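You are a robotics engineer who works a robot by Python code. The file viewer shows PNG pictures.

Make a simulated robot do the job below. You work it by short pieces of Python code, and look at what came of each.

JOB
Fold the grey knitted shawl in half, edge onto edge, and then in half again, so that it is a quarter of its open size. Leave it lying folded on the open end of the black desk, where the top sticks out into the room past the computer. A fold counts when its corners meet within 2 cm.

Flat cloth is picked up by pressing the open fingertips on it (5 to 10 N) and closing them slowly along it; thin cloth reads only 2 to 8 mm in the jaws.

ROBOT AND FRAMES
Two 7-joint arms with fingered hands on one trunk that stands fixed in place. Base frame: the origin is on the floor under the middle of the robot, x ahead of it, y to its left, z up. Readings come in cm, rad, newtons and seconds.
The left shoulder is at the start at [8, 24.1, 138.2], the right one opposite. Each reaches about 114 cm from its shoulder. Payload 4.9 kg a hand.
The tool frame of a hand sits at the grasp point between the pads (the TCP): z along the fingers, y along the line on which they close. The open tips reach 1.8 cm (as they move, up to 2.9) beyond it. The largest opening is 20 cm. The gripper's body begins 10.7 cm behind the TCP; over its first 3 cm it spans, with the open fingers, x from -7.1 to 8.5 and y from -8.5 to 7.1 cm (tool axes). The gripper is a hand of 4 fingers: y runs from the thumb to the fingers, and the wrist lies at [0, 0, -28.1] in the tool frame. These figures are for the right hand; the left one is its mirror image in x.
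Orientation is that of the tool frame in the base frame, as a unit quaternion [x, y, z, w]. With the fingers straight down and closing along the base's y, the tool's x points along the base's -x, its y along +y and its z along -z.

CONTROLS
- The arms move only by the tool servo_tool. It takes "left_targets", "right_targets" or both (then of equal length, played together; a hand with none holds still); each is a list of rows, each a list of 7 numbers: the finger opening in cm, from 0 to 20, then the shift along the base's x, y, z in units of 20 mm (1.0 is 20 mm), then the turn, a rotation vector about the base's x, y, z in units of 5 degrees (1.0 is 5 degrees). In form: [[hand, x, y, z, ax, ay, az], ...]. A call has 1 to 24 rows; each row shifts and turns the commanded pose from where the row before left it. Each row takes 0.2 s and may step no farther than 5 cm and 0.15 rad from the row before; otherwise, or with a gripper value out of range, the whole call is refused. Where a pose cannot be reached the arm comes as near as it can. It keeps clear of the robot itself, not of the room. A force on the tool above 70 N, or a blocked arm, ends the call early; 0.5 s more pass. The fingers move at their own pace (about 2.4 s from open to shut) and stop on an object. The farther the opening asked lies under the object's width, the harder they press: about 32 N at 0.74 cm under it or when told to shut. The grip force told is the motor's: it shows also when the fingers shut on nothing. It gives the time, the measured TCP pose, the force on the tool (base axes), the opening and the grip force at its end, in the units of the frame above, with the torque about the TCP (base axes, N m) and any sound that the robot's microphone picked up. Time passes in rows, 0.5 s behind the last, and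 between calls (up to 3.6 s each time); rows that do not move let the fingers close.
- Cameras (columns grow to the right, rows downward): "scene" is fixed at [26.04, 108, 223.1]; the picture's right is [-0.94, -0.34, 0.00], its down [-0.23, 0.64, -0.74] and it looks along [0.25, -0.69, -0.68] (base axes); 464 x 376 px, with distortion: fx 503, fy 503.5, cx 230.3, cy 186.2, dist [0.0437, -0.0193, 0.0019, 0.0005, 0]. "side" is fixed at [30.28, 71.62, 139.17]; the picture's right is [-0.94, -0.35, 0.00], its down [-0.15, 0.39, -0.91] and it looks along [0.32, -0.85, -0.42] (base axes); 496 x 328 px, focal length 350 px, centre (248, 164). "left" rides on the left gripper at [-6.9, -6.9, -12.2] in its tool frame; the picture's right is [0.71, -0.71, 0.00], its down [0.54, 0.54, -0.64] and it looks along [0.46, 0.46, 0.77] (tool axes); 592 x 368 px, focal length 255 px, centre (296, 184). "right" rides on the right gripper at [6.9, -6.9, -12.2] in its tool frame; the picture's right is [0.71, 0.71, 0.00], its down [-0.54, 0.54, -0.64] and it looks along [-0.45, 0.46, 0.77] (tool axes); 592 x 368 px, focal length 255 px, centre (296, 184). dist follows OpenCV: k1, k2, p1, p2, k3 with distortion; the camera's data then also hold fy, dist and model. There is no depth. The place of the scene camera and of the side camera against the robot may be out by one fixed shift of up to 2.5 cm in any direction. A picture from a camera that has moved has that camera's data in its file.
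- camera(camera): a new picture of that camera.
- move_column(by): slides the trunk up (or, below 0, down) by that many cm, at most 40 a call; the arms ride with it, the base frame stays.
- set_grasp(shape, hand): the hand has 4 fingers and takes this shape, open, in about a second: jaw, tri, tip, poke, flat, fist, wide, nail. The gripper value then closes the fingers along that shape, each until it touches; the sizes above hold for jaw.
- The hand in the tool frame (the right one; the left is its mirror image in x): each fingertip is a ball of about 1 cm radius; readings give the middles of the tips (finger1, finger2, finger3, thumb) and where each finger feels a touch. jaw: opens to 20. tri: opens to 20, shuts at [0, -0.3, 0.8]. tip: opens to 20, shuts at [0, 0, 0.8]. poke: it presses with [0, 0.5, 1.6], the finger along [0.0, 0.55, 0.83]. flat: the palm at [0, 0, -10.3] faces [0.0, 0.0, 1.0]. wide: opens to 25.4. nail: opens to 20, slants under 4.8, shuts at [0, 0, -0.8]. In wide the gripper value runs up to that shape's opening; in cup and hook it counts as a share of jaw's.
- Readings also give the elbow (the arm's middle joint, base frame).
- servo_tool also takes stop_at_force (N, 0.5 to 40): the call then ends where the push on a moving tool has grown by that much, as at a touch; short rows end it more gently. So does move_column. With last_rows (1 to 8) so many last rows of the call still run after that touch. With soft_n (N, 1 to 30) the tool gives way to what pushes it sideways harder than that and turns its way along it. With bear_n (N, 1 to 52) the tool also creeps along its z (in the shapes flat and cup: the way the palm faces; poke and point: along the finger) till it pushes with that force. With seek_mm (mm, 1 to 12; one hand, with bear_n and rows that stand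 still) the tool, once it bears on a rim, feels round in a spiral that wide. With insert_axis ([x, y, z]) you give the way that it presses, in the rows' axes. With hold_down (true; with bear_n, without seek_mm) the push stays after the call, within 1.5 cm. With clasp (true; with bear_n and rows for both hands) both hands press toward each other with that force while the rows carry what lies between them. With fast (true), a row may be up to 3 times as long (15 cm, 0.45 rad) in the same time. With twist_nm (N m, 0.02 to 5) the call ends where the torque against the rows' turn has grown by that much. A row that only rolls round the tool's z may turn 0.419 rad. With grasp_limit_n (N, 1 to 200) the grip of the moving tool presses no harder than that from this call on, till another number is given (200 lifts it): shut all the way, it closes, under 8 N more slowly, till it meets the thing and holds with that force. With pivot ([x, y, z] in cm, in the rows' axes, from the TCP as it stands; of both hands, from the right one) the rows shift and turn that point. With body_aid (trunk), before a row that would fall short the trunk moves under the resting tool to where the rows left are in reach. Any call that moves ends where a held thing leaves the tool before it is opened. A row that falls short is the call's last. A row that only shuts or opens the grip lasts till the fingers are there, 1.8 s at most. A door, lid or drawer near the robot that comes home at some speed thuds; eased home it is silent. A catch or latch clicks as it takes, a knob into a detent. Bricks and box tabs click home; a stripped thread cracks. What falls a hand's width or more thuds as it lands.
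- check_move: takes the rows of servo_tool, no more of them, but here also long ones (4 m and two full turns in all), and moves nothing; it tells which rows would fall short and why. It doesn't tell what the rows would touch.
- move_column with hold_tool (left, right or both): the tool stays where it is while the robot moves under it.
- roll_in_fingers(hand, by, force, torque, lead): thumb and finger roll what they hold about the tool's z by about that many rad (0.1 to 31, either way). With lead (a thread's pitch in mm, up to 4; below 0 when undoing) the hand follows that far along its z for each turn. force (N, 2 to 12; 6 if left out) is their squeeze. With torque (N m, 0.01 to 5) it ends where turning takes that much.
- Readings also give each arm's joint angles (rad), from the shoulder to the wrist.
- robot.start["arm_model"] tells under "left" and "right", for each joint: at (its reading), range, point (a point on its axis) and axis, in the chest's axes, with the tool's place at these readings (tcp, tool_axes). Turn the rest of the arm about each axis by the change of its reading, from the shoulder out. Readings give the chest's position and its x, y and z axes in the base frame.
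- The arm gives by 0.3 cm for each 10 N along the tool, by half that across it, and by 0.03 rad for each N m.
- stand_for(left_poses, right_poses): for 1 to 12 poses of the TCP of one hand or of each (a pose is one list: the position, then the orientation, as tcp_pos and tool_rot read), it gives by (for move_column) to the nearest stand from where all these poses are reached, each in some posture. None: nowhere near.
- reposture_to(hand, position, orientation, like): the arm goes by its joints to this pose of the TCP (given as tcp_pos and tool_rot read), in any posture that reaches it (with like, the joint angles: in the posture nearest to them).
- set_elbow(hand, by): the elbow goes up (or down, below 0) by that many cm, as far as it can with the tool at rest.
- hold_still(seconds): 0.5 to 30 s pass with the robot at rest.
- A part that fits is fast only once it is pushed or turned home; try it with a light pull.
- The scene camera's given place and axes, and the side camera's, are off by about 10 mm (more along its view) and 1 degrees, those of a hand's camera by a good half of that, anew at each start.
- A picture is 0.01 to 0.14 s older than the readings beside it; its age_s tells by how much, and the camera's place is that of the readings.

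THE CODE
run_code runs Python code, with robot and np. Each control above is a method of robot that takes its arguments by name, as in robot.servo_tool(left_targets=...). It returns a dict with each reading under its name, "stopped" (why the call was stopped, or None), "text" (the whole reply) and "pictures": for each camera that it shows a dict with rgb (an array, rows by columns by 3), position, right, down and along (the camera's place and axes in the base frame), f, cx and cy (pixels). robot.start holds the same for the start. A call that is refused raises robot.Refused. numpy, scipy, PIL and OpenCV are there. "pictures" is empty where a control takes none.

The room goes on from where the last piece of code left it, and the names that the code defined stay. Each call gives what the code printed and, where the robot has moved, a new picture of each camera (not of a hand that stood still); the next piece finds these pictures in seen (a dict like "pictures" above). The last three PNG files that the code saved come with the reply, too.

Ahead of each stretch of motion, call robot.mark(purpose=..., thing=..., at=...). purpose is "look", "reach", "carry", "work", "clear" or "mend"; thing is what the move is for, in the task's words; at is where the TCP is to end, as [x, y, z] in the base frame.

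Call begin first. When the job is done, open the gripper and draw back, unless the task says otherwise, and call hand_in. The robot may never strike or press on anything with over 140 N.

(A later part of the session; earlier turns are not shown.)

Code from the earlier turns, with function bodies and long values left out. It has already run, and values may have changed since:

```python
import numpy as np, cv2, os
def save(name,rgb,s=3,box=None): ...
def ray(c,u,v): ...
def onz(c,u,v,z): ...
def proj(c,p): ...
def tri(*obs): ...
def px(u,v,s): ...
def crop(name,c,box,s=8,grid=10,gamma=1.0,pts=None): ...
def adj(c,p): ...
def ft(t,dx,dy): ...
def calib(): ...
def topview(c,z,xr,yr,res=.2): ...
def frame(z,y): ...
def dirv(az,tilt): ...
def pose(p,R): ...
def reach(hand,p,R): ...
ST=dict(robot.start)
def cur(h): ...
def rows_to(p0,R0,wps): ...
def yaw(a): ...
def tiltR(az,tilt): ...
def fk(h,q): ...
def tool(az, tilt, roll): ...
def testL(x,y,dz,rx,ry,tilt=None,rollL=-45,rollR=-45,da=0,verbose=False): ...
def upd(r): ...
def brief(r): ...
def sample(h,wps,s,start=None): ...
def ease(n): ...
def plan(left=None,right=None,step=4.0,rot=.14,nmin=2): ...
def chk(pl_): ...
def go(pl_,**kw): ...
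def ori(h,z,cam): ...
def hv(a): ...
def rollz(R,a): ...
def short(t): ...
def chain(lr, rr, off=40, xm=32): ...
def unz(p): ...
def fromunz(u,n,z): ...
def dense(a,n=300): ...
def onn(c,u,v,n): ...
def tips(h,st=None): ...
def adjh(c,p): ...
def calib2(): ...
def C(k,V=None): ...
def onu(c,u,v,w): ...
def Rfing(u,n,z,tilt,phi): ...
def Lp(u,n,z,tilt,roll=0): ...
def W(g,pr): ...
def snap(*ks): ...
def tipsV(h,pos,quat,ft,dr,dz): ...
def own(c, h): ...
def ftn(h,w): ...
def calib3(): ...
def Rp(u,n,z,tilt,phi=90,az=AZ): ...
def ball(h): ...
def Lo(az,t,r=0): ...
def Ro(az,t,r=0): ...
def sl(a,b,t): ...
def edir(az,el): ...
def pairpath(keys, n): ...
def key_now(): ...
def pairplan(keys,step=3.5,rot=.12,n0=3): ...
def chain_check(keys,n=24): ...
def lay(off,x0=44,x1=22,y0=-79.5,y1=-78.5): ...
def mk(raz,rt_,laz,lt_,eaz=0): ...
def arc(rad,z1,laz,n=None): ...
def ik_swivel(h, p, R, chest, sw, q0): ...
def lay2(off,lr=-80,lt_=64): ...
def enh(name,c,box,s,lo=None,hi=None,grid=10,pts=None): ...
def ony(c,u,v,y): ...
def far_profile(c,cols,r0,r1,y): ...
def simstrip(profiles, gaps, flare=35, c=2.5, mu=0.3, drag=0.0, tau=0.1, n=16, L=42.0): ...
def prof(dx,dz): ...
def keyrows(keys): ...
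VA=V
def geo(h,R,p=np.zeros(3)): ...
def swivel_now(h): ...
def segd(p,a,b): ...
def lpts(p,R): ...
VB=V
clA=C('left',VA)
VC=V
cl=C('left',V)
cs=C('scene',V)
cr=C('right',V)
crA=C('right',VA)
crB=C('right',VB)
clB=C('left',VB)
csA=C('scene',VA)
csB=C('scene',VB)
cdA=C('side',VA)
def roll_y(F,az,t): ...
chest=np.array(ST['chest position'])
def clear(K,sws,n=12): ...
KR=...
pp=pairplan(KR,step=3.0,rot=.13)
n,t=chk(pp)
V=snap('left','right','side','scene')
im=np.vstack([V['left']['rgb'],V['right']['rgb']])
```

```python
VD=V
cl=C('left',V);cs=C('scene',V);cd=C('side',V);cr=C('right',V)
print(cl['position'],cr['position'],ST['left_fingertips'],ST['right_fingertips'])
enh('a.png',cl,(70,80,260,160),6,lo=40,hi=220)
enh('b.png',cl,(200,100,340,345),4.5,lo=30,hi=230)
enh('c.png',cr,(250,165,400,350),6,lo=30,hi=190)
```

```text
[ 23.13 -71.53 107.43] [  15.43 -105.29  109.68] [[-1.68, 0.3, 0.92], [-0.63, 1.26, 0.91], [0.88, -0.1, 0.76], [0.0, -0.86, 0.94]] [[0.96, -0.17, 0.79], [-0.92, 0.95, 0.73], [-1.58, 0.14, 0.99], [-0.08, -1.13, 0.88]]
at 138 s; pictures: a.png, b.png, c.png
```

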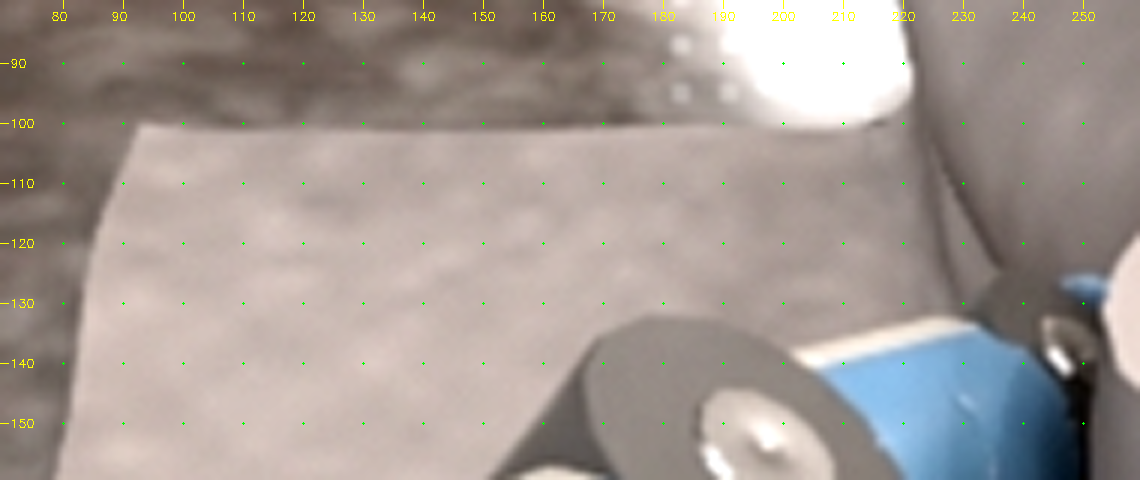

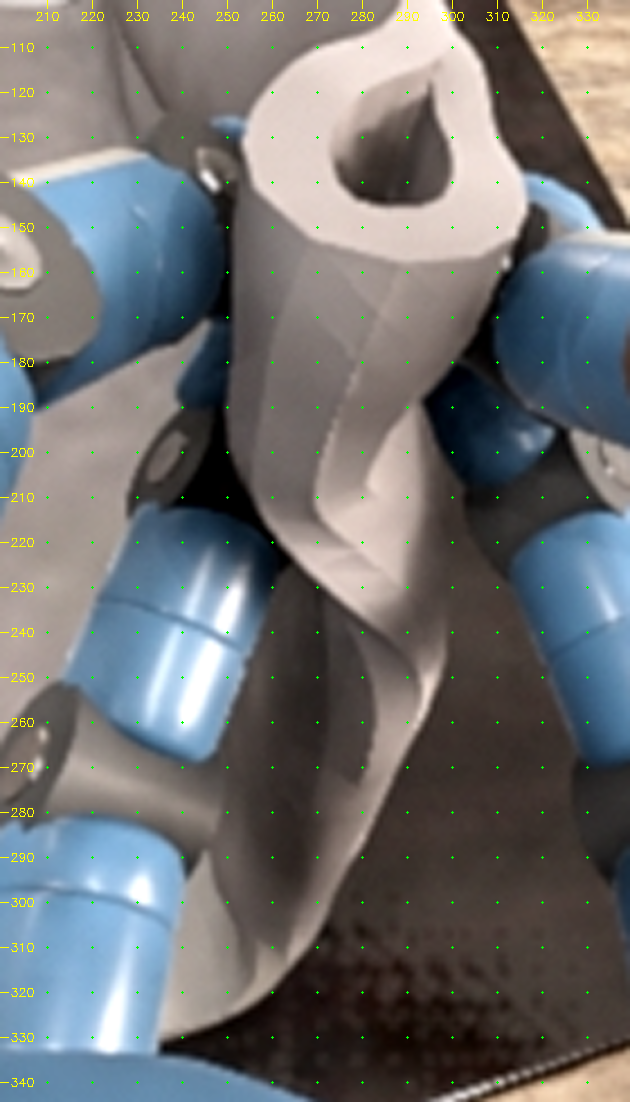

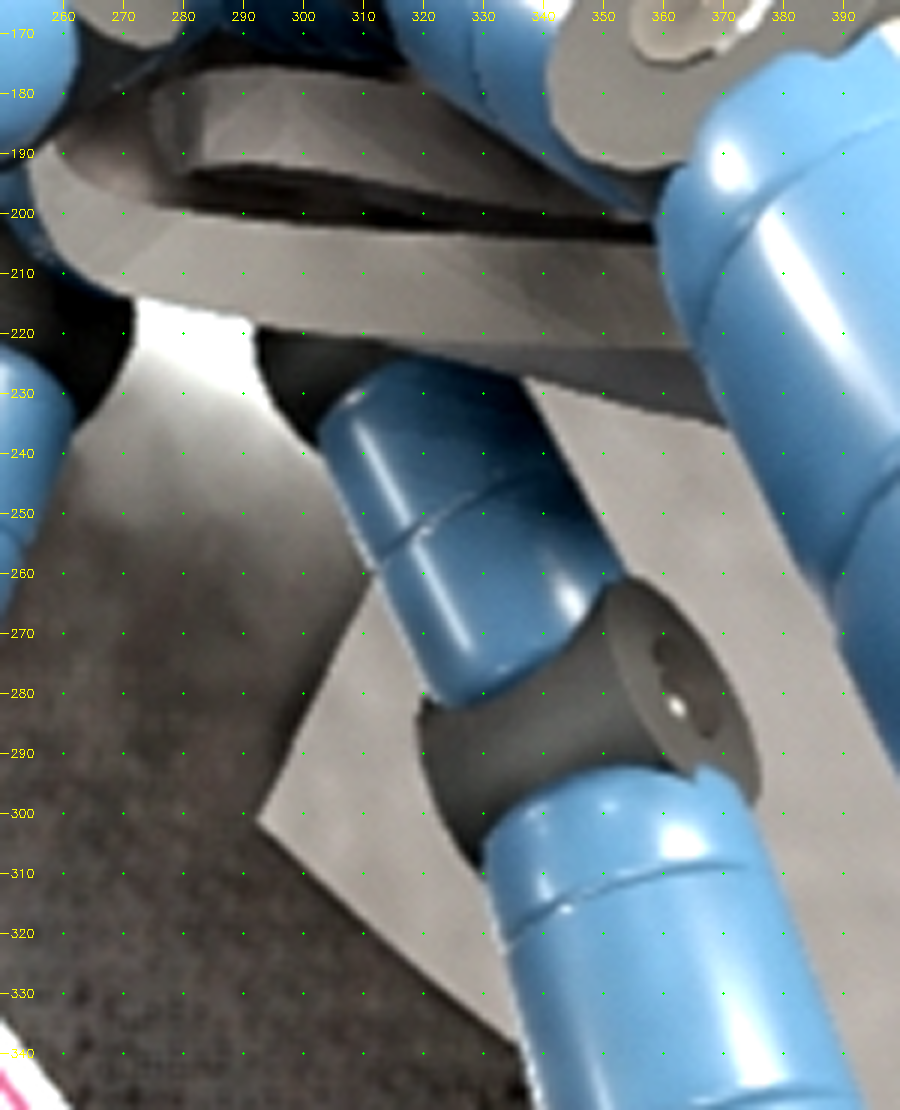

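```python
print(tri((cl,92.6,99.8),(cr,292.3,301.3)))
print(tri((cl,92.6,99.8),(cr,292.3,301.3),(clB,233.3,7.3),(clA,152.3,129.2)))
for z in (77.3,77.6):print(z,onz(cr,292.3,301.3,z),onz(cr,311,260,z),onz(cr,335,338,z),onz(cl,92.6,99.8,z))
print('far edge',[onz(cl,u,v,77.4).round(1).tolist() for u,v in ((120,101),(160,101),(200,101),(214,100),(221,95))])
print('ridge',[[ony(cl,u,v,y).round(1).tolist() for y in (-76.5,-77.5)] for u,v in ((236,330),(255,321),(268,308),(281,285),(296,254))])
print('scene ridge',[ony(cs,u,v,-76.8).round(1).tolist() for u,v in ((376,171.5),(380,168),(383.5,162),(387,155))])
print('scene ridge A',[ony(csA,u,v,-76.8).round(1).tolist() for u,v in ((372.5,171.5),(376,168),(379,163),(382,155))])
```

```text
(array([  39.9, -116.9,   77.4]), [0.27, 0.27])
(array([  39.8, -116.9,   77.5]), [0.24, 0.3, 0.06, 0.13])
77.3 [  39.6  -116.87   77.3 ] [  32.23 -116.73   77.3 ] [  39.8  -109.24   77.3 ] [  40.22 -117.31   77.3 ]
77.6 [  39.37 -116.76   77.6 ] [  32.07 -116.62   77.6 ] [  39.58 -109.2    77.6 ] [  40.05 -116.85   77.6 ]
far edge [[36.1, -116.7, 77.4], [29.8, -116.5, 77.4], [23.0, -116.3, 77.4], [20.4, -116.6, 77.4], [18.9, -118.2, 77.4]]
ridge [[[22.4, -76.5, 77.8], [22.3, -77.5, 71.8]], [[20.6, -76.5, 79.5], [20.1, -77.5, 73.8]], [[19.7, -76.5, 83.4], [19.0, -77.5, 78.6]], [[19.3, -76.5, 89.3], [18.5, -77.5, 85.6]], [[19.2, -76.5, 94.4], [18.4, -77.5, 91.8]]]
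scene ridge [[20.6, -76.8, 77.2], [19.4, -76.8, 79.5], [18.6, -76.8, 83.1], [17.9, -76.8, 87.1]]
scene ridge A [[22.1, -76.8, 76.8], [21.0, -76.8, 79.1], [20.3, -76.8, 82.1], [19.9, -76.8, 86.6]]
at 138 s; pictures: none, as the robot has not moved
```

```python
K=[key_now(),
 ([24.0,-81.9,92.7],270.3,1.5,31.3,Lo(-101,76,-22),Ro(-121,50,-50)),
 ([28.0,-81.9,89.0],271.2,0,31.4,Lo(-95,71,-36),Ro(-119,50,-56))]
pp=pairplan(K,step=2.6,rot=.13)
n,t=chk(pp);print(n,short(t))
robot.mark(purpose='work',thing='grey knitted shawl',at=[28.0,-81.0,89.3])
if t.startswith('every row'):
    r=go(pp);print(key_now()[:4],swivel_now('right'),ball('right'))
V=snap('left','right','side','scene')
enh('a.png',C('scene',V),(320,90,400,180),11,grid=5)
im=np.vstack([V['left']['rgb'],V['right']['rgb']]);save('c.png',im,1.8)
```

```text
8 every row is in reach
stopped: None t 144.1
left [28.11, -81.05, 89.35] F [-0.1, -0.8, -1.2] w 0.0 grip 18.2 q [-1.384, 1.15, 0.225, 0.887, 0.358, -0.897, 2.424] elb [16.91, -17.54, 84.64]
right [29.07, -112.65, 89.49] F [0.0, 0.3, -0.8] w 0.0 grip 18.1 q [1.702, 1.815, -1.744, 1.168, 0.984, -1.485, -1.747] elb [6.61, -67.54, 109.56]
left joints allow a turn about the tool's z of: [6.283, -0.698] | right joints allow a turn about the tool's z of: [4.712, -1.222] | trunk travel left (down, up): [-1.0, 83.0] | chest position: [0.22, -0.63, 99.3]
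(array([ 28.03, -81.93,  89.05]), np.float64(271.27644792889885), np.float64(-0.29028781946005805), np.float64(31.35447319096375)) -71.73245031449163 [  28.73 -113.27   88.89]
at 144 s; pictures: scene, right, left, side, a.png, c.png
```

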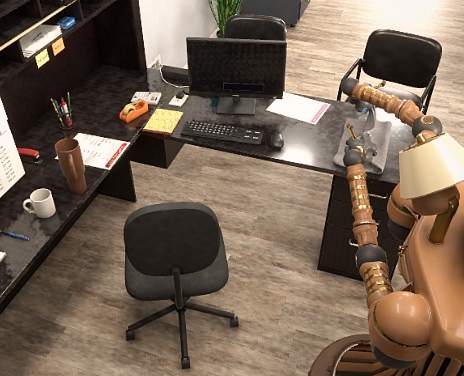

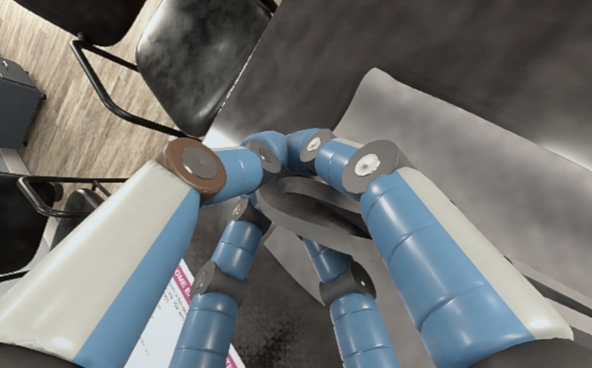

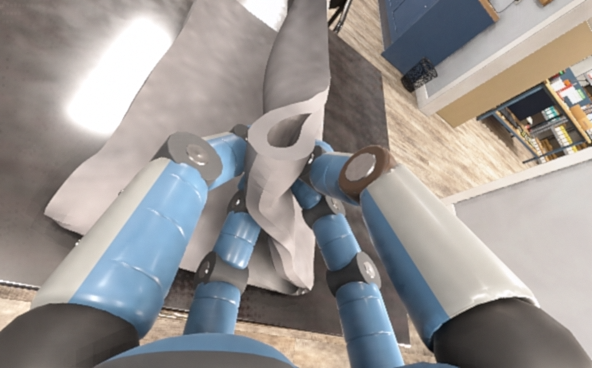

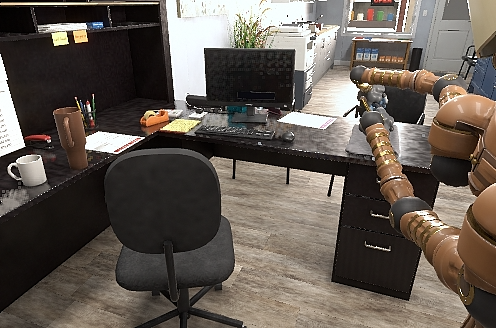

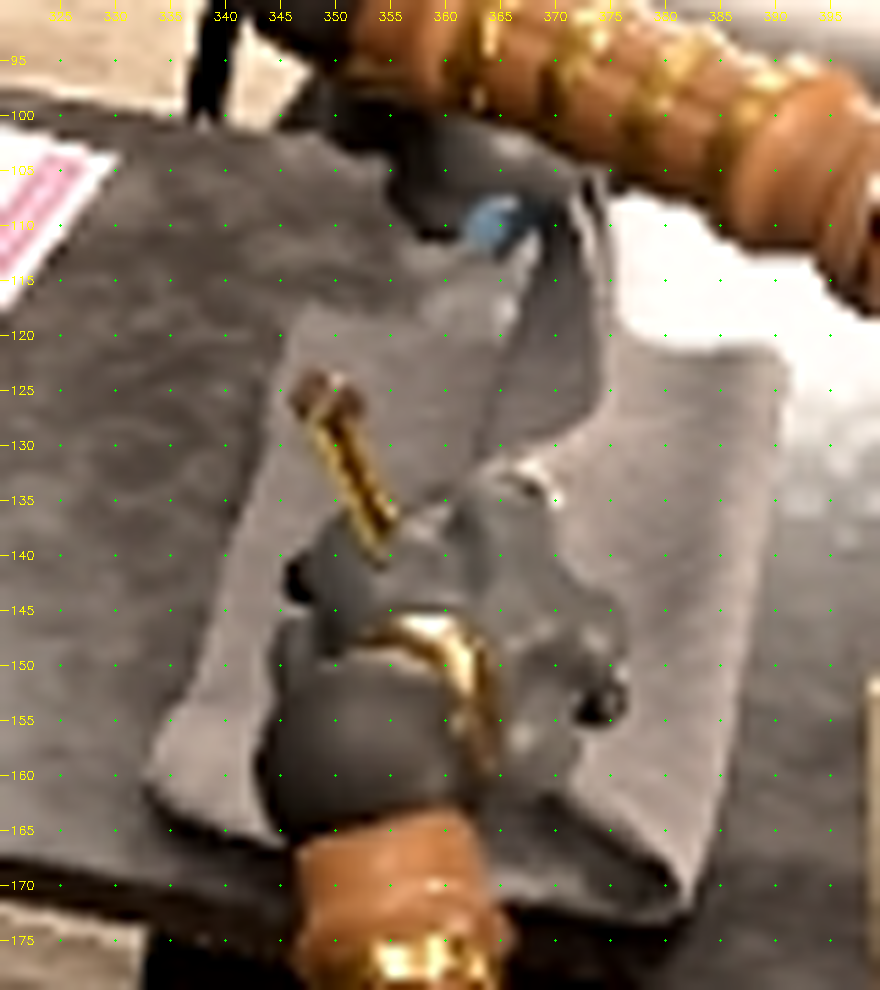

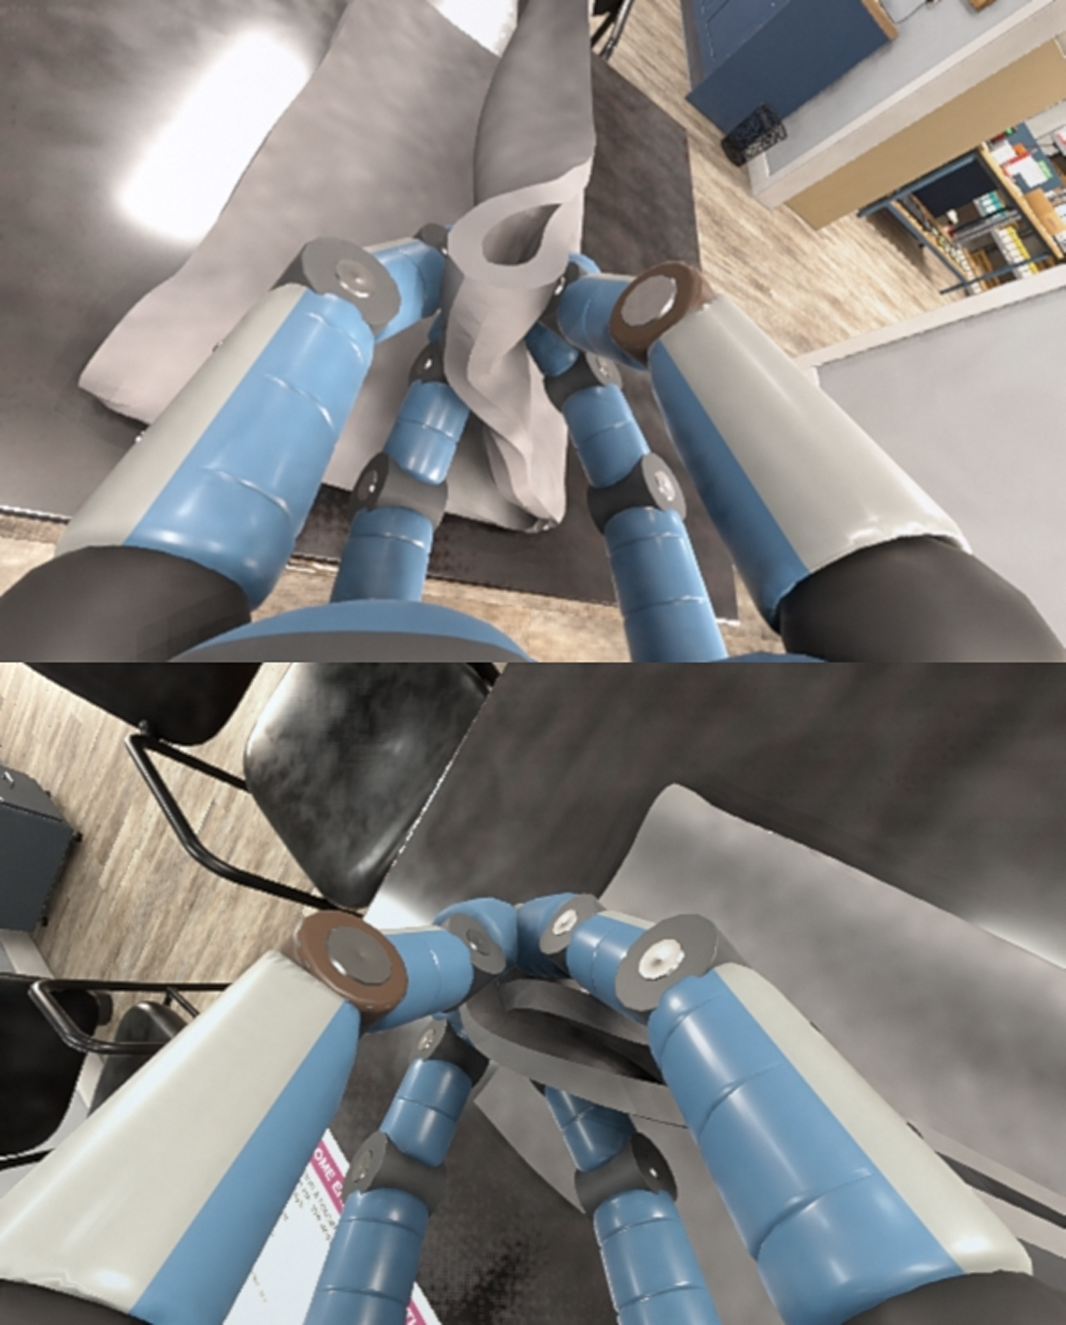

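```python
VE=V
cl=C('left',V);cs=C('scene',V);cd=C('side',V);cr=C('right',V)
def edge_u(c,v,u0,u1):
    g=cv2.GaussianBlur(c['rgb'].astype(np.float32).mean(2),(0,0),.6);d=np.abs(np.diff(g[v-1:v+2,u0:u1].mean(0)));j=d.argmax();j=min(max(j,1),len(d)-2)
    return u0+j+.5+.5*(d[j-1]-d[j+1])/(d[j-1]-2*d[j]+d[j+1])
csC=C('scene',VC)
for v in (145,150,155,160,165,169):
    uE=edge_u(cs,v,379,393);uC=edge_u(csC,v,375,389);uB=edge_u(csB,v,375,389)
    print(v,'E',onz(cs,uE,v,78.3).round(1),'C',onz(csC,uC,v,78.3).round(1),'B',onz(csB,uB,v,78.3).round(1))
print('E far',onz(cs,391.3,124,78.3),'right cam',[onz(cr,u,v,79).round(1).tolist() for u,v in ((377,68),(400,81),(470,112),(540,144),(590,169))])
print('B right cam',[onz(crB,u,v,79).round(1).tolist() for u,v in ((395,28),(430,42),(490,58),(590,92))])
print('ridge end at hem',[onz(cl,44.5,214,z).round(1).tolist() for z in (77,77.5,78)],tri((cl,44.5,214),(cs,332.7,160.5),(cdA,345,149)))
print('near crease end',onz(cl,309,290,77.5),onz(clB,303,296,77.5))
print('far corner',onz(cr,264,240,77.5))
```

```text
145 E [ 17.7 -97.   78.3] C [ 19.6 -96.3  78.3] B [ 19.5 -96.4  78.3]
150 E [ 17.7 -92.9  78.3] C [ 19.5 -92.2  78.3] B [ 19.4 -92.3  78.3]
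155 E [ 17.6 -88.9  78.3] C [ 19.7 -88.2  78.3] B [ 19.4 -88.3  78.3]
160 E [ 17.6 -85.   78.3] C [ 19.8 -84.3  78.3] B [ 19.6 -84.3  78.3]
165 E [ 17.7 -81.2  78.3] C [ 19.8 -80.4  78.3] B [ 19.7 -80.5  78.3]
169 E [ 19.  -77.8  78.3] C [ 20.2 -77.3  78.3] B [ 19.8 -77.5  78.3]
E far [  17.92 -115.25   78.3 ] right cam [[18.1, -116.6, 79.0], [18.2, -114.1, 79.0], [18.0, -107.9, 79.0], [17.9, -102.9, 79.0], [17.9, -99.8, 79.0]]
B right cam [[20.3, -116.2, 79.0], [20.3, -113.0, 79.0], [19.9, -108.5, 79.0], [19.7, -102.5, 79.0]]
ridge end at hem [[40.6, -78.0, 77.0], [40.5, -77.9, 77.5], [40.3, -77.8, 78.0]] (array([ 40.2, -77.8,  77.6]), [0.2, 0.11, 0.09])
near crease end [ 17.49 -77.29  77.5 ] [ 19.62 -77.06  77.5 ]
far corner [  39.08 -116.75   77.5 ]
at 144 s; pictures: none, as the robot has not moved
```

```python
K=[key_now(),
 ([32.0,-81.9,86.2],271.6,-1,31.4,Lo(-90,67,-47),Ro(-118,50,-61)),
 ([34.9,-81.9,82.8],272.2,-2.6,31.5,Lo(-86,64,-56),Ro(-118,50,-66))]
pp=pairplan(K,step=2.2,rot=.13)
n,t=chk(pp);print(n,short(t))
robot.mark(purpose='work',thing='grey knitted shawl',at=[34.9,-81.0,83.2])
if t.startswith('every row'):
    r=go(pp);print(key_now()[:4],swivel_now('right'),ball('right'))
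V=snap('left','right','side','scene')
enh('a.png',C('scene',V),(320,95,400,180),11,grid=5)
im=np.vstack([V['left']['rgb'],V['right']['rgb']]);save('c.png',im,1.8)
```

```text
7 every row is in reach
stopped: None t 146.4
left [34.85, -80.93, 83.04] F [-0.9, -1.3, -1.1] w 0.0 grip 18.2 q [-1.375, 1.199, 0.323, 0.73, 0.106, -0.848, 2.887] elb [17.73, -18.04, 86.35]
right [36.46, -112.67, 82.01] F [0.7, 0.1, -0.2] w 0.0 grip 18.2 q [1.548, 1.731, -1.826, 1.04, 0.955, -1.431, -1.868] elb [13.0, -68.16, 105.13]
left joints allow a turn about the tool's z of: [6.283, 0.0] | right joints allow a turn about the tool's z of: [4.887, -1.222] | trunk travel left (down, up): [-1.0, 83.0] | chest position: [0.2, -0.6, 99.01]
(array([ 34.91, -81.76,  82.63]), np.float64(272.2158067921736), np.float64(-2.2048244393235867), np.float64(31.587447188342022)) -71.26576046767151 [  36.13 -113.3    81.41]
at 147 s; pictures: scene, right, left, side, a.png, c.png
```

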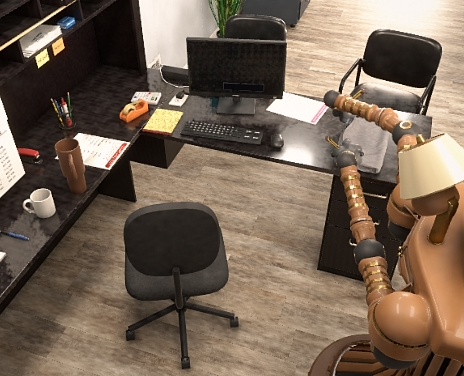

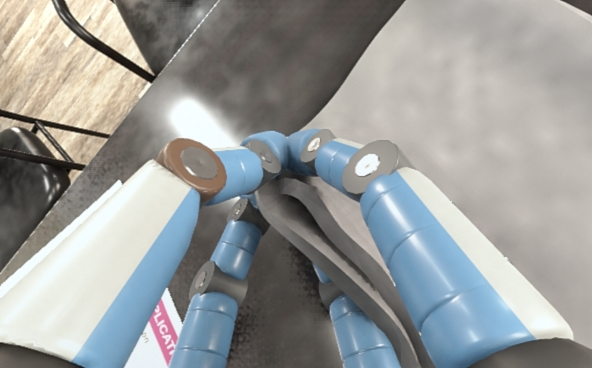

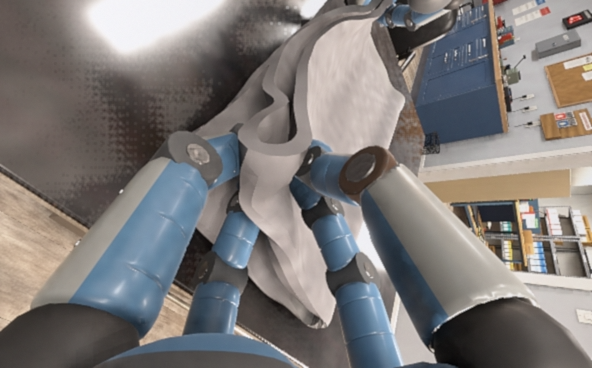

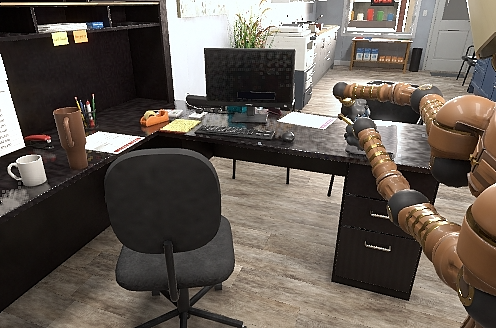

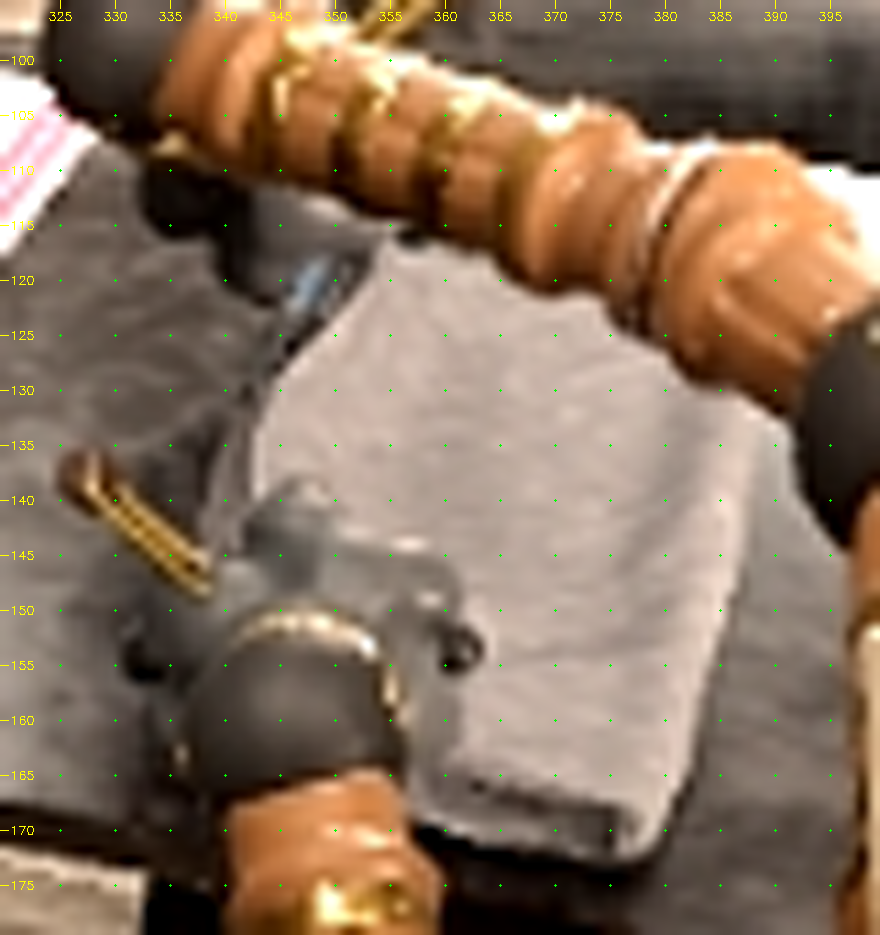

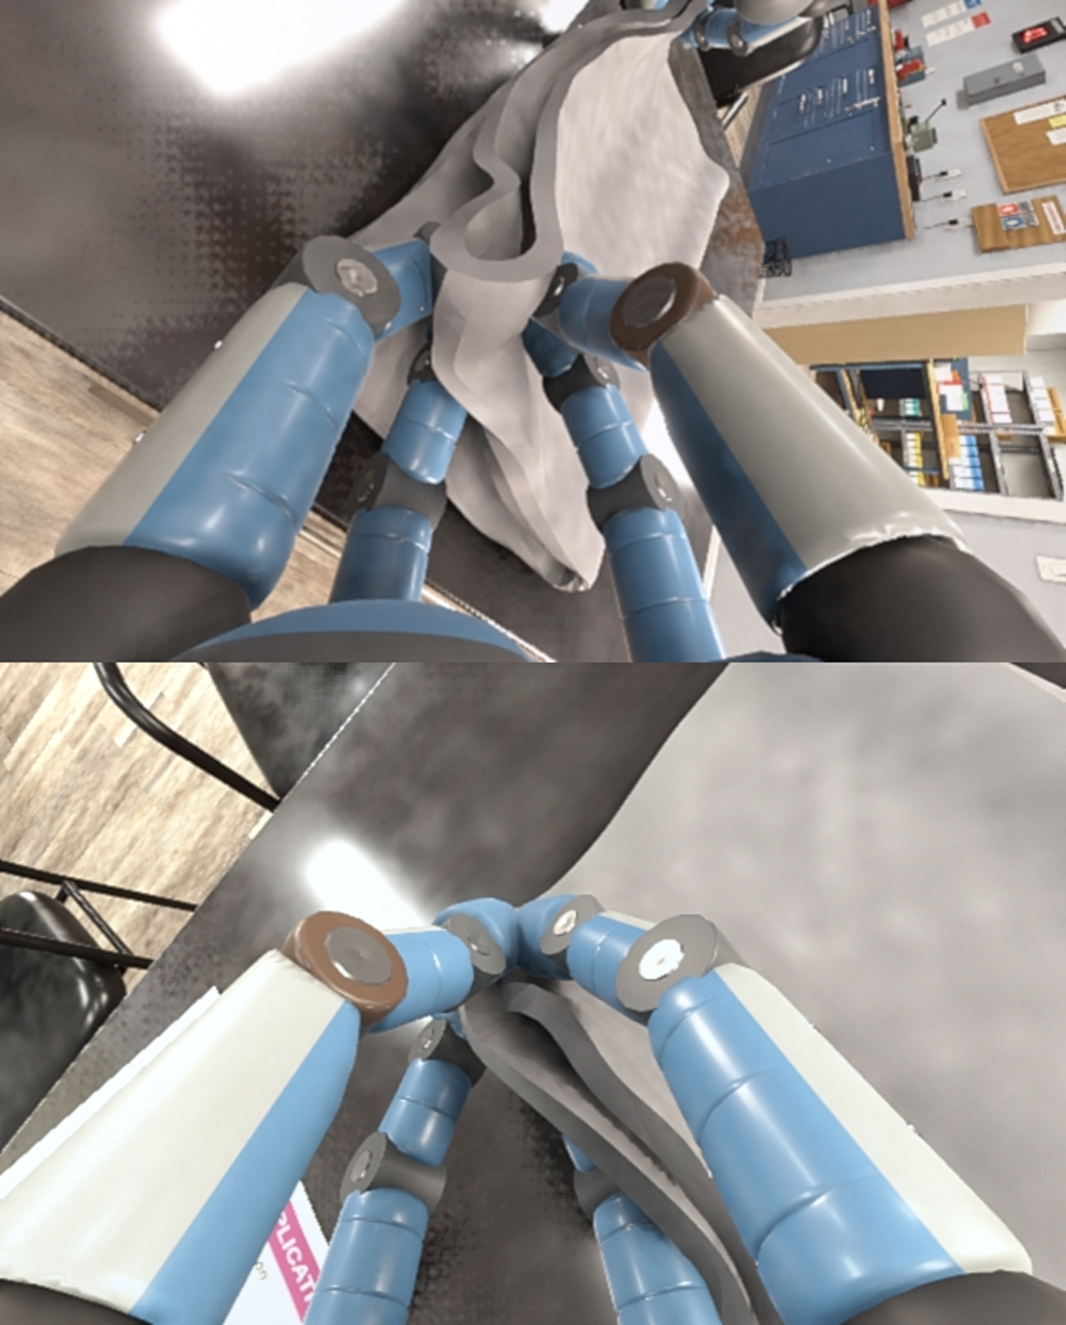

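```python
VF=V
cl=C('left',V);cs=C('scene',V);cd=C('side',V);cr=C('right',V)
print(cl['position'],cr['position'])
for v in (145,155,165):print('crease',onz(cs,edge_u(cs,v,378,393),v,78.3).round(1))
enh('a.png',cl,(190,0,400,165),5.5,lo=25,hi=200)
enh('b.png',cr,(240,110,450,368),4.2,lo=30,hi=200,grid=20)
enh('c.png',cd,(338,115,400,165),16,lo=40,hi=200,grid=5)
```

```text
[ 42.23 -71.62  93.43] [  34.25 -108.     95.59]
crease [ 18.2 -96.8  78.3]
crease [ 18.6 -88.6  78.3]
crease [ 18.9 -80.8  78.3]
at 147 s; pictures: a.png, b.png, c.png
```

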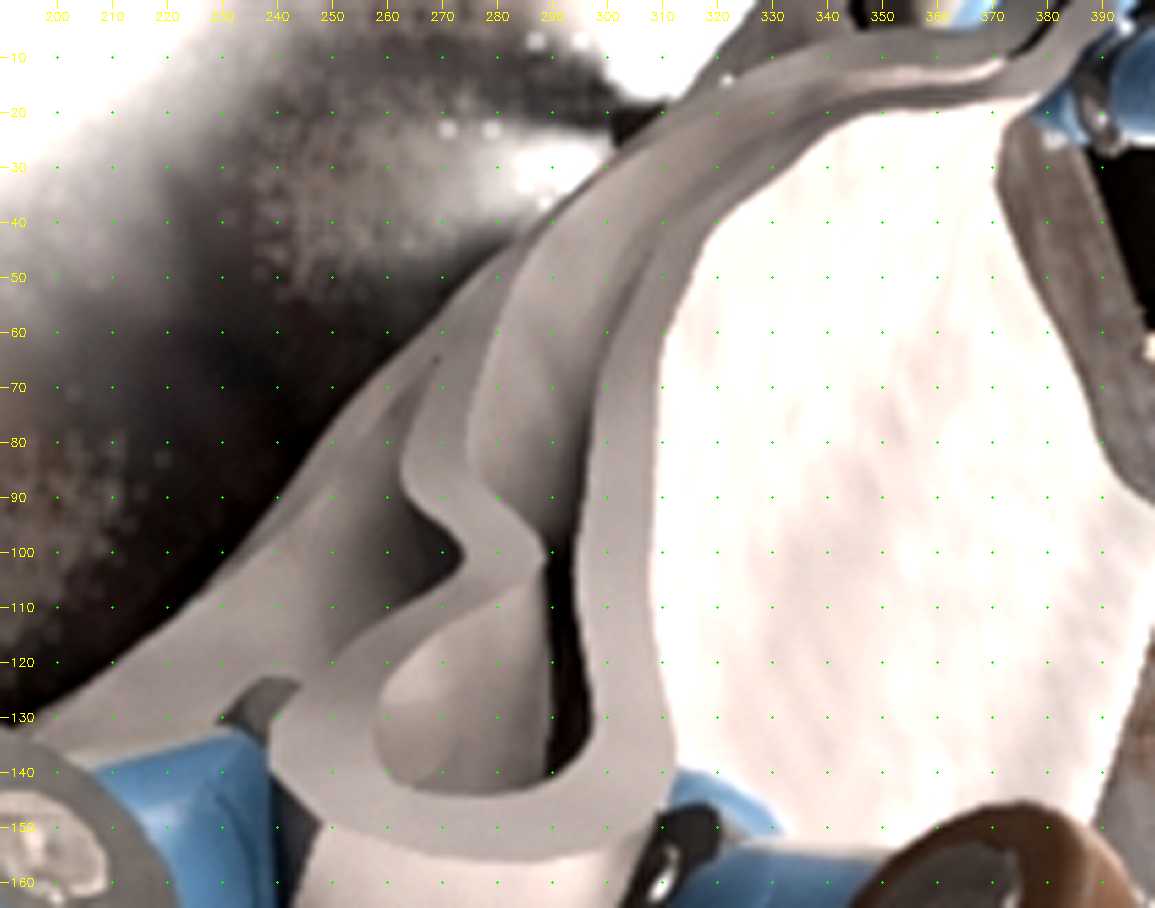

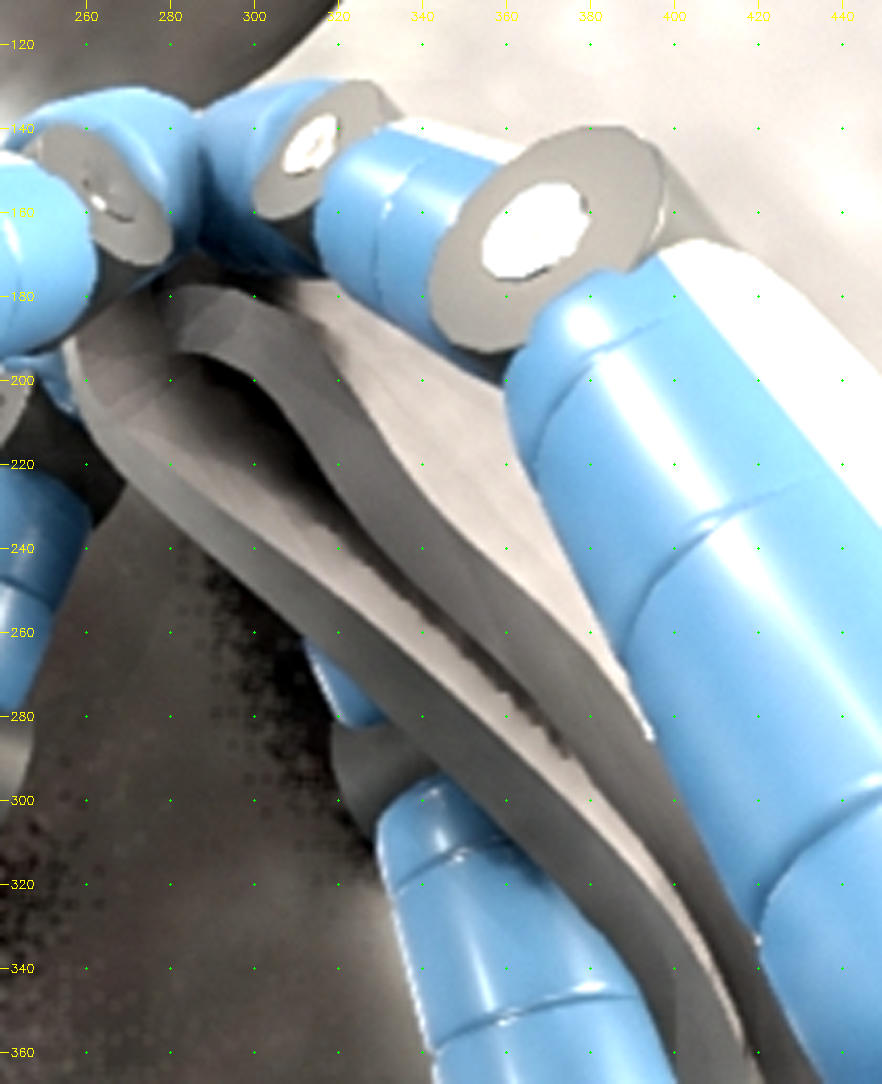

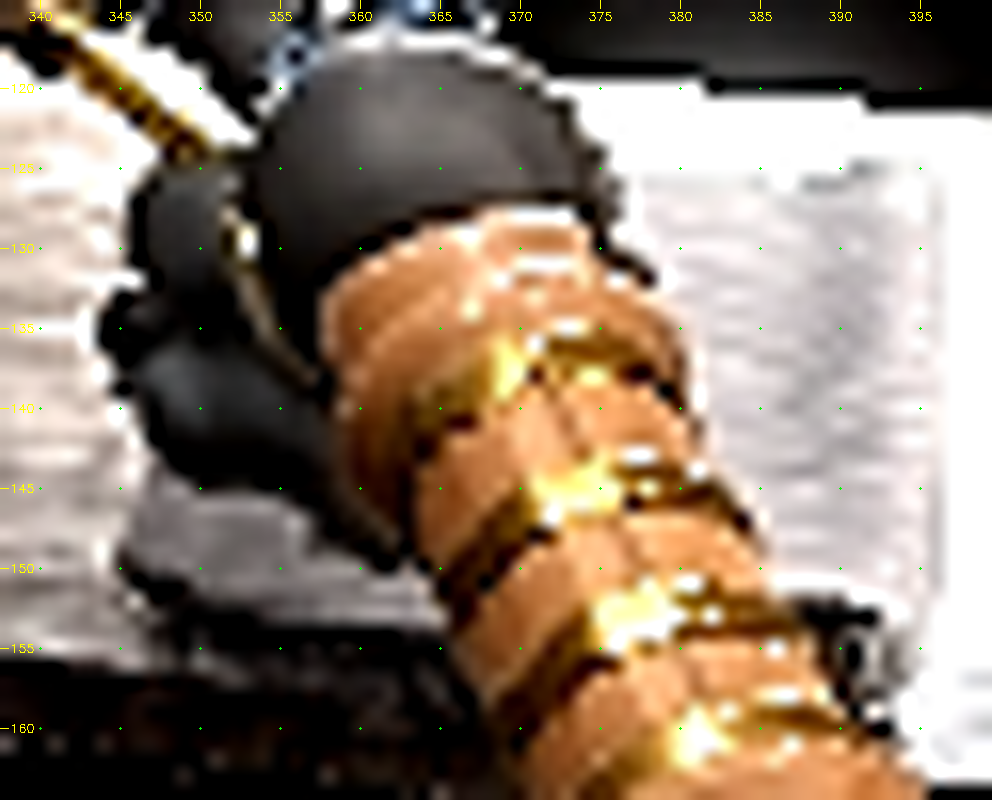

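```python
def tri_curves(c1,P1,c2,P2):
    # for each point of P1 find the best matching point on polyline P2
    P2=np.array(P2,float);t=np.linspace(0,len(P2)-1,200);Q=np.c_[np.interp(t,range(len(P2)),P2[:,0]),np.interp(t,range(len(P2)),P2[:,1])]
    out=[]
    for u,v in P1:
        best=min((tri((c1,u,v),(c2,a,b)) for a,b in Q[::2]),key=lambda r:r[1][0]);out.append((np.round(best[0],1).tolist(),best[1][0]))
    return out
print('L4',tri_curves(cl,[(308,110),(309,70),(320,40),(335,27),(347,20),(372,19)],cs,[(343,141),(342.6,135),(343.5,130),(346,126),(350.5,121),(354,117)]))
print('L4 r',tri_curves(cl,[(335,27),(347,20),(360,19.5),(372,19)],cr,[(305,182),(322,200),(345,233),(378,260),(395,286),(420,335),(436,367)]))
print('L3 r',tri_curves(cl,[(326,17),(340,12.5),(355,11),(370,10)],cr,[(268,210),(300,238),(340,270),(380,305),(405,335),(418,367)]))
print('L3',[[onz(cl,u,v,z).round(1).tolist() for z in (78.3,79,80)] for u,v in ((275,78),(281,55),(292,40),(312,24))])
print('hem',[onz(cl,u,v,77).round(1).tolist() for u,v in ((327,0),(313,17),(270,54),(248,77),(222,108),(198,129))])
print('far edge',[onz(cr,u,v,79.3).round(1).tolist() for u,v in ((404,1),(372,38),(345,78),(322,112))])
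```

```text
L4 [([37.6, -83.6, 84.9], 0.21), ([38.2, -89.5, 82.3], 0.01), ([38.9, -94.4, 81.6], 0.02), ([39.0, -96.0, 82.6], 0.01), ([38.5, -99.4, 82.5], 0.0), ([37.4, -99.4, 84.7], 0.0)]
L4 r [([36.5, -113.9, 74.7], 0.01), ([36.4, -113.5, 77.0], 0.15), ([36.0, -111.6, 79.4], 0.0), ([36.0, -107.9, 82.0], 0.01)]
L3 r [([39.0, -107.6, 77.0], 0.01), ([38.5, -107.8, 78.8], 0.01), ([37.9, -107.0, 80.8], 0.01), ([37.3, -106.0, 82.7], 0.0)]
L3 [[[38.6, -90.5, 78.3], [38.8, -89.6, 79.0], [39.0, -88.3, 80.0]], [[39.6, -93.0, 78.3], [39.8, -92.0, 79.0], [39.9, -90.6, 80.0]], [[39.9, -95.8, 78.3], [40.0, -94.7, 79.0], [40.2, -93.1, 80.0]], [[39.7, -100.8, 78.3], [39.9, -99.5, 79.0], [40.0, -97.6, 80.0]]]
hem [[40.4, -109.9, 77.0], [40.0, -104.3, 77.0], [40.2, -93.4, 77.0], [40.0, -89.1, 77.0], [39.6, -84.7, 77.0], [39.7, -81.9, 77.0]]
far edge [[23.3, -116.4, 79.3], [26.2, -116.3, 79.3], [29.2, -115.8, 79.3], [31.9, -115.3, 79.3]]
at 147 s; pictures: none, as the robot has not moved
```

```python
p0,R0=cur('left')
robot.mark(purpose='clear',thing='grey knitted shawl',at=[42.0,-69.0,90.0])
wps=[(5.2,p0,R0),
     (5.2,p0+[0.3,1.2,0],R0),
     (5.2,p0+[0.7,3.0,0.0],R0),
     (5.2,p0+[1.3,5.2,0.3],R0),
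     (5.2,p0+[2.3,7.4,1.3],Lo(-88,64,-53)),
     (5.2,p0+[3.8,9.4,3.0],Lo(-91,64,-48)),
     (5.2,p0+[5.6,11.0,5.0],Lo(-95,64,-42)),
     (5.2,p0+[6.8,11.8,6.5],Lo(-98,64,-37)),
     (5.2,p0+[7.2,12.0,7.0],Lo(-99,64,-35))]
pl={'left_targets':rows_to(p0,R0,wps)}
n,t=chk(pl);print(n,t)
if t.startswith('every row'):
    r=go(pl)
V=snap('left','right','side','scene')
enh('a.png',C('scene',V),(320,95,400,180),11,grid=5)
im=np.vstack([V['left']['rgb'],V['right']['rgb']]);save('c.png',im,1.8)
```

```text
9 every row is in reach
left fingertips at the last pose, as now bent (base frame): [[43.6, -70.1, 89.8], [43.0, -69.5, 88.7], [41.1, -69.5, 89.6], [41.7, -70.0, 90.4]]
stopped: None t 149.6
left [42.07, -69.01, 90.11] F [-0.2, -0.1, -0.6] w 5.35 grip 0.0 q [-1.232, 1.114, 0.342, 1.11, 0.414, -1.326, 2.257] elb [23.01, -14.88, 82.89]
right [36.44, -112.71, 82.03] F [-0.6, 0.3, -0.4] w 0.0 grip 18.1 q [1.548, 1.731, -1.826, 1.037, 0.955, -1.429, -1.871] elb [13.0, -68.16, 105.13]
left joints allow a turn about the tool's z of: [5.76, -0.873] | trunk travel left (down, up): [-1.0, 83.0] | chest position: [0.25, -0.56, 99.02]
at 150 s; pictures: scene, left, side, a.png, c.png
```

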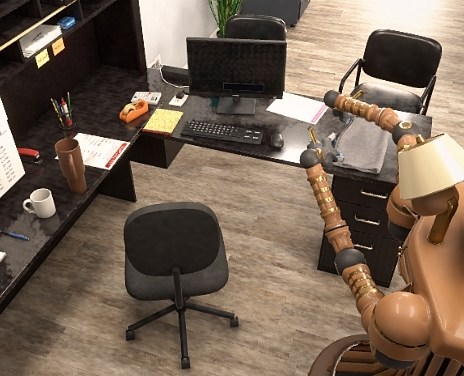

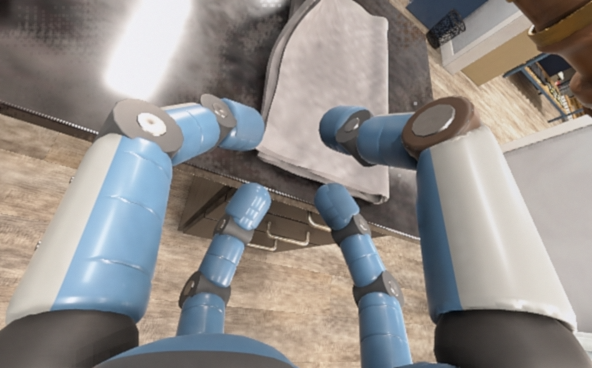

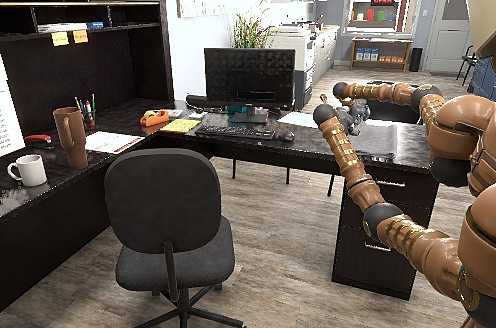

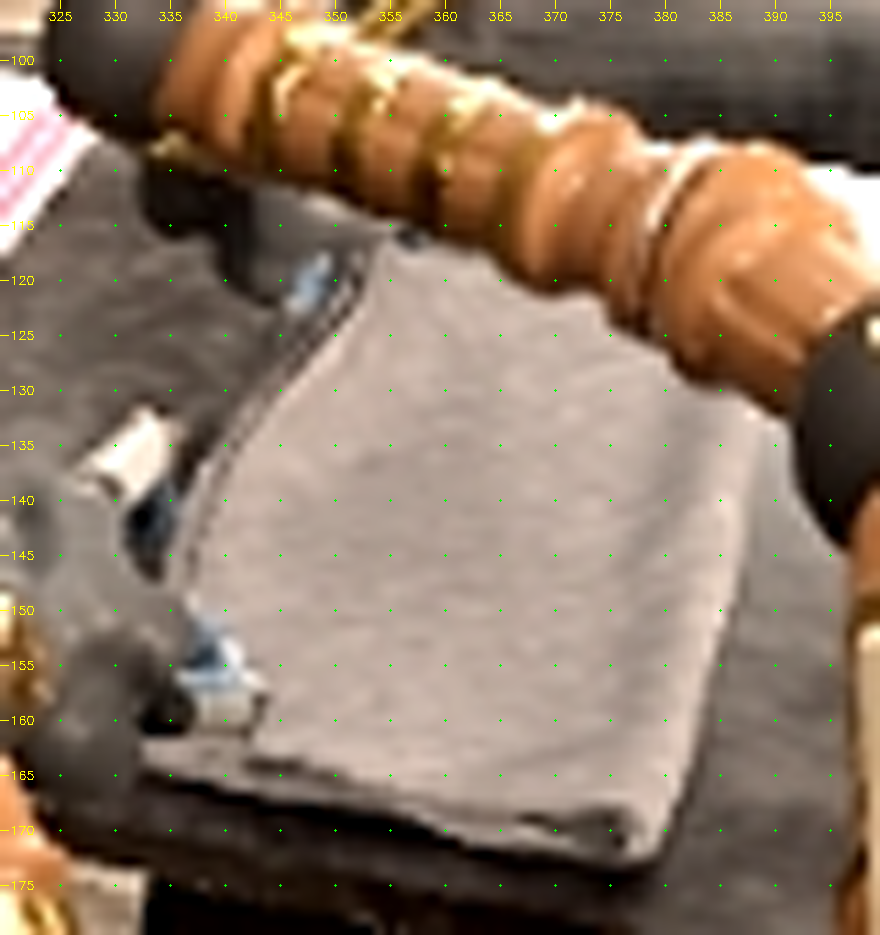

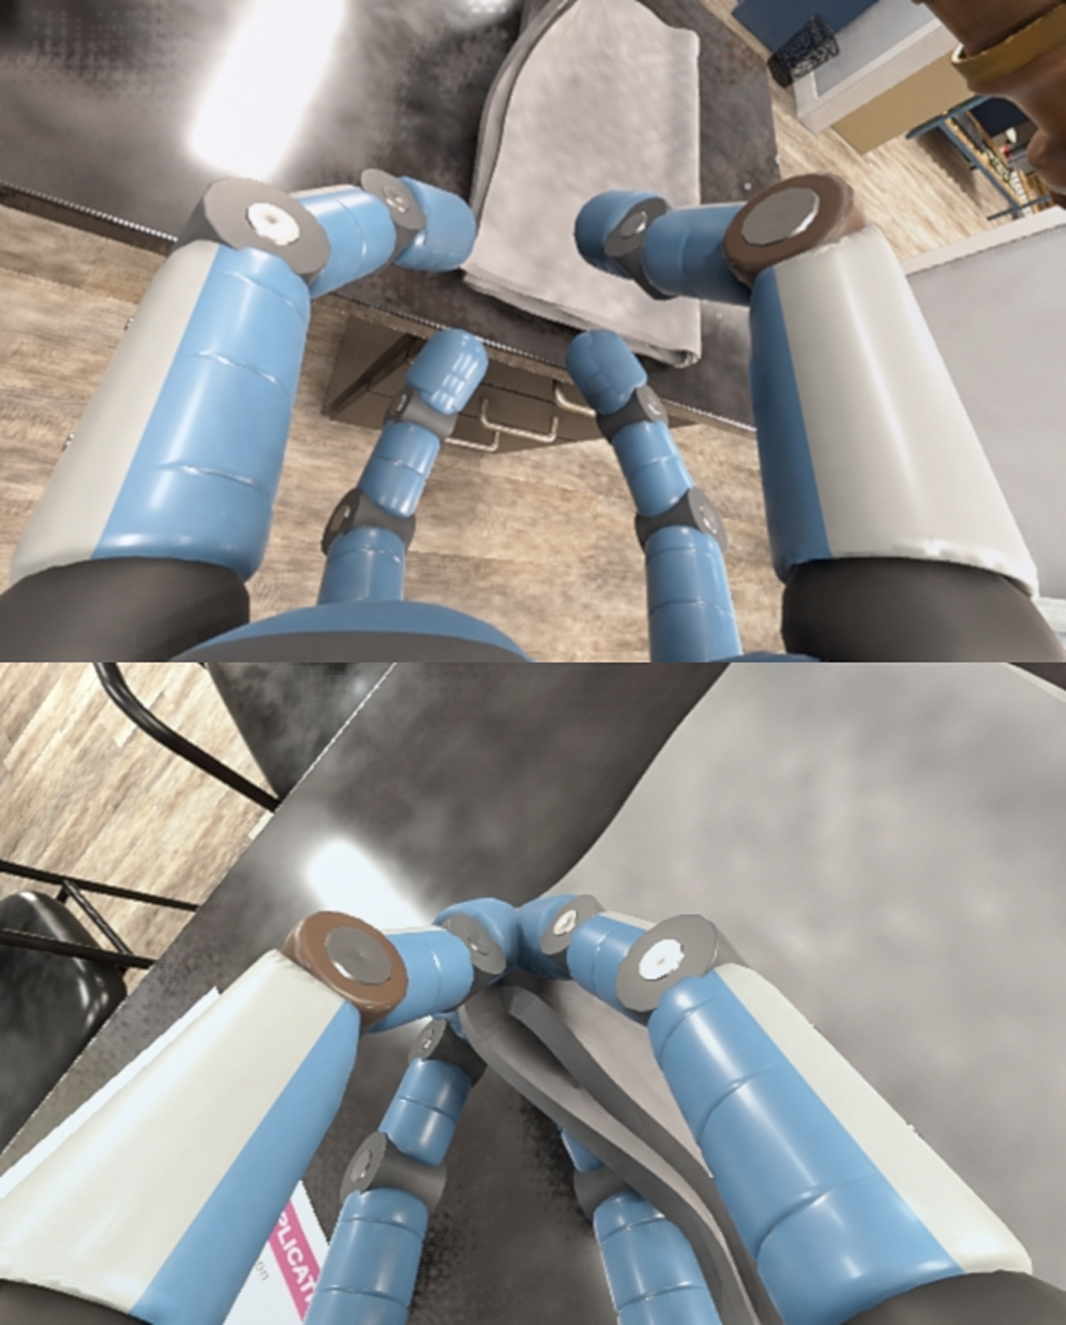

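```python
VG=V
cl=C('left',V);cs=C('scene',V);cd=C('side',V);cr=C('right',V)
print(cl['position'])
enh('a.png',cl,(245,0,335,180),6,lo=20,hi=210)
enh('b.png',cl,(245,130,400,215),7,lo=20,hi=220)
enh('c.png',cd,(338,115,400,165),16,lo=40,hi=200,grid=5)
print(proj(cl,np.array([[39.8,-116.9,77.5],[40.2,-77.8,77.6],[40,-100,77],[40,-90,77]])))
```

```text
[ 48.63 -62.12 102.73]
[[301.14 -34.58]
 [261.1  146.95]
 [285.96  28.32]
 [276.09  75.39]]
at 150 s; pictures: a.png, b.png, c.png
```

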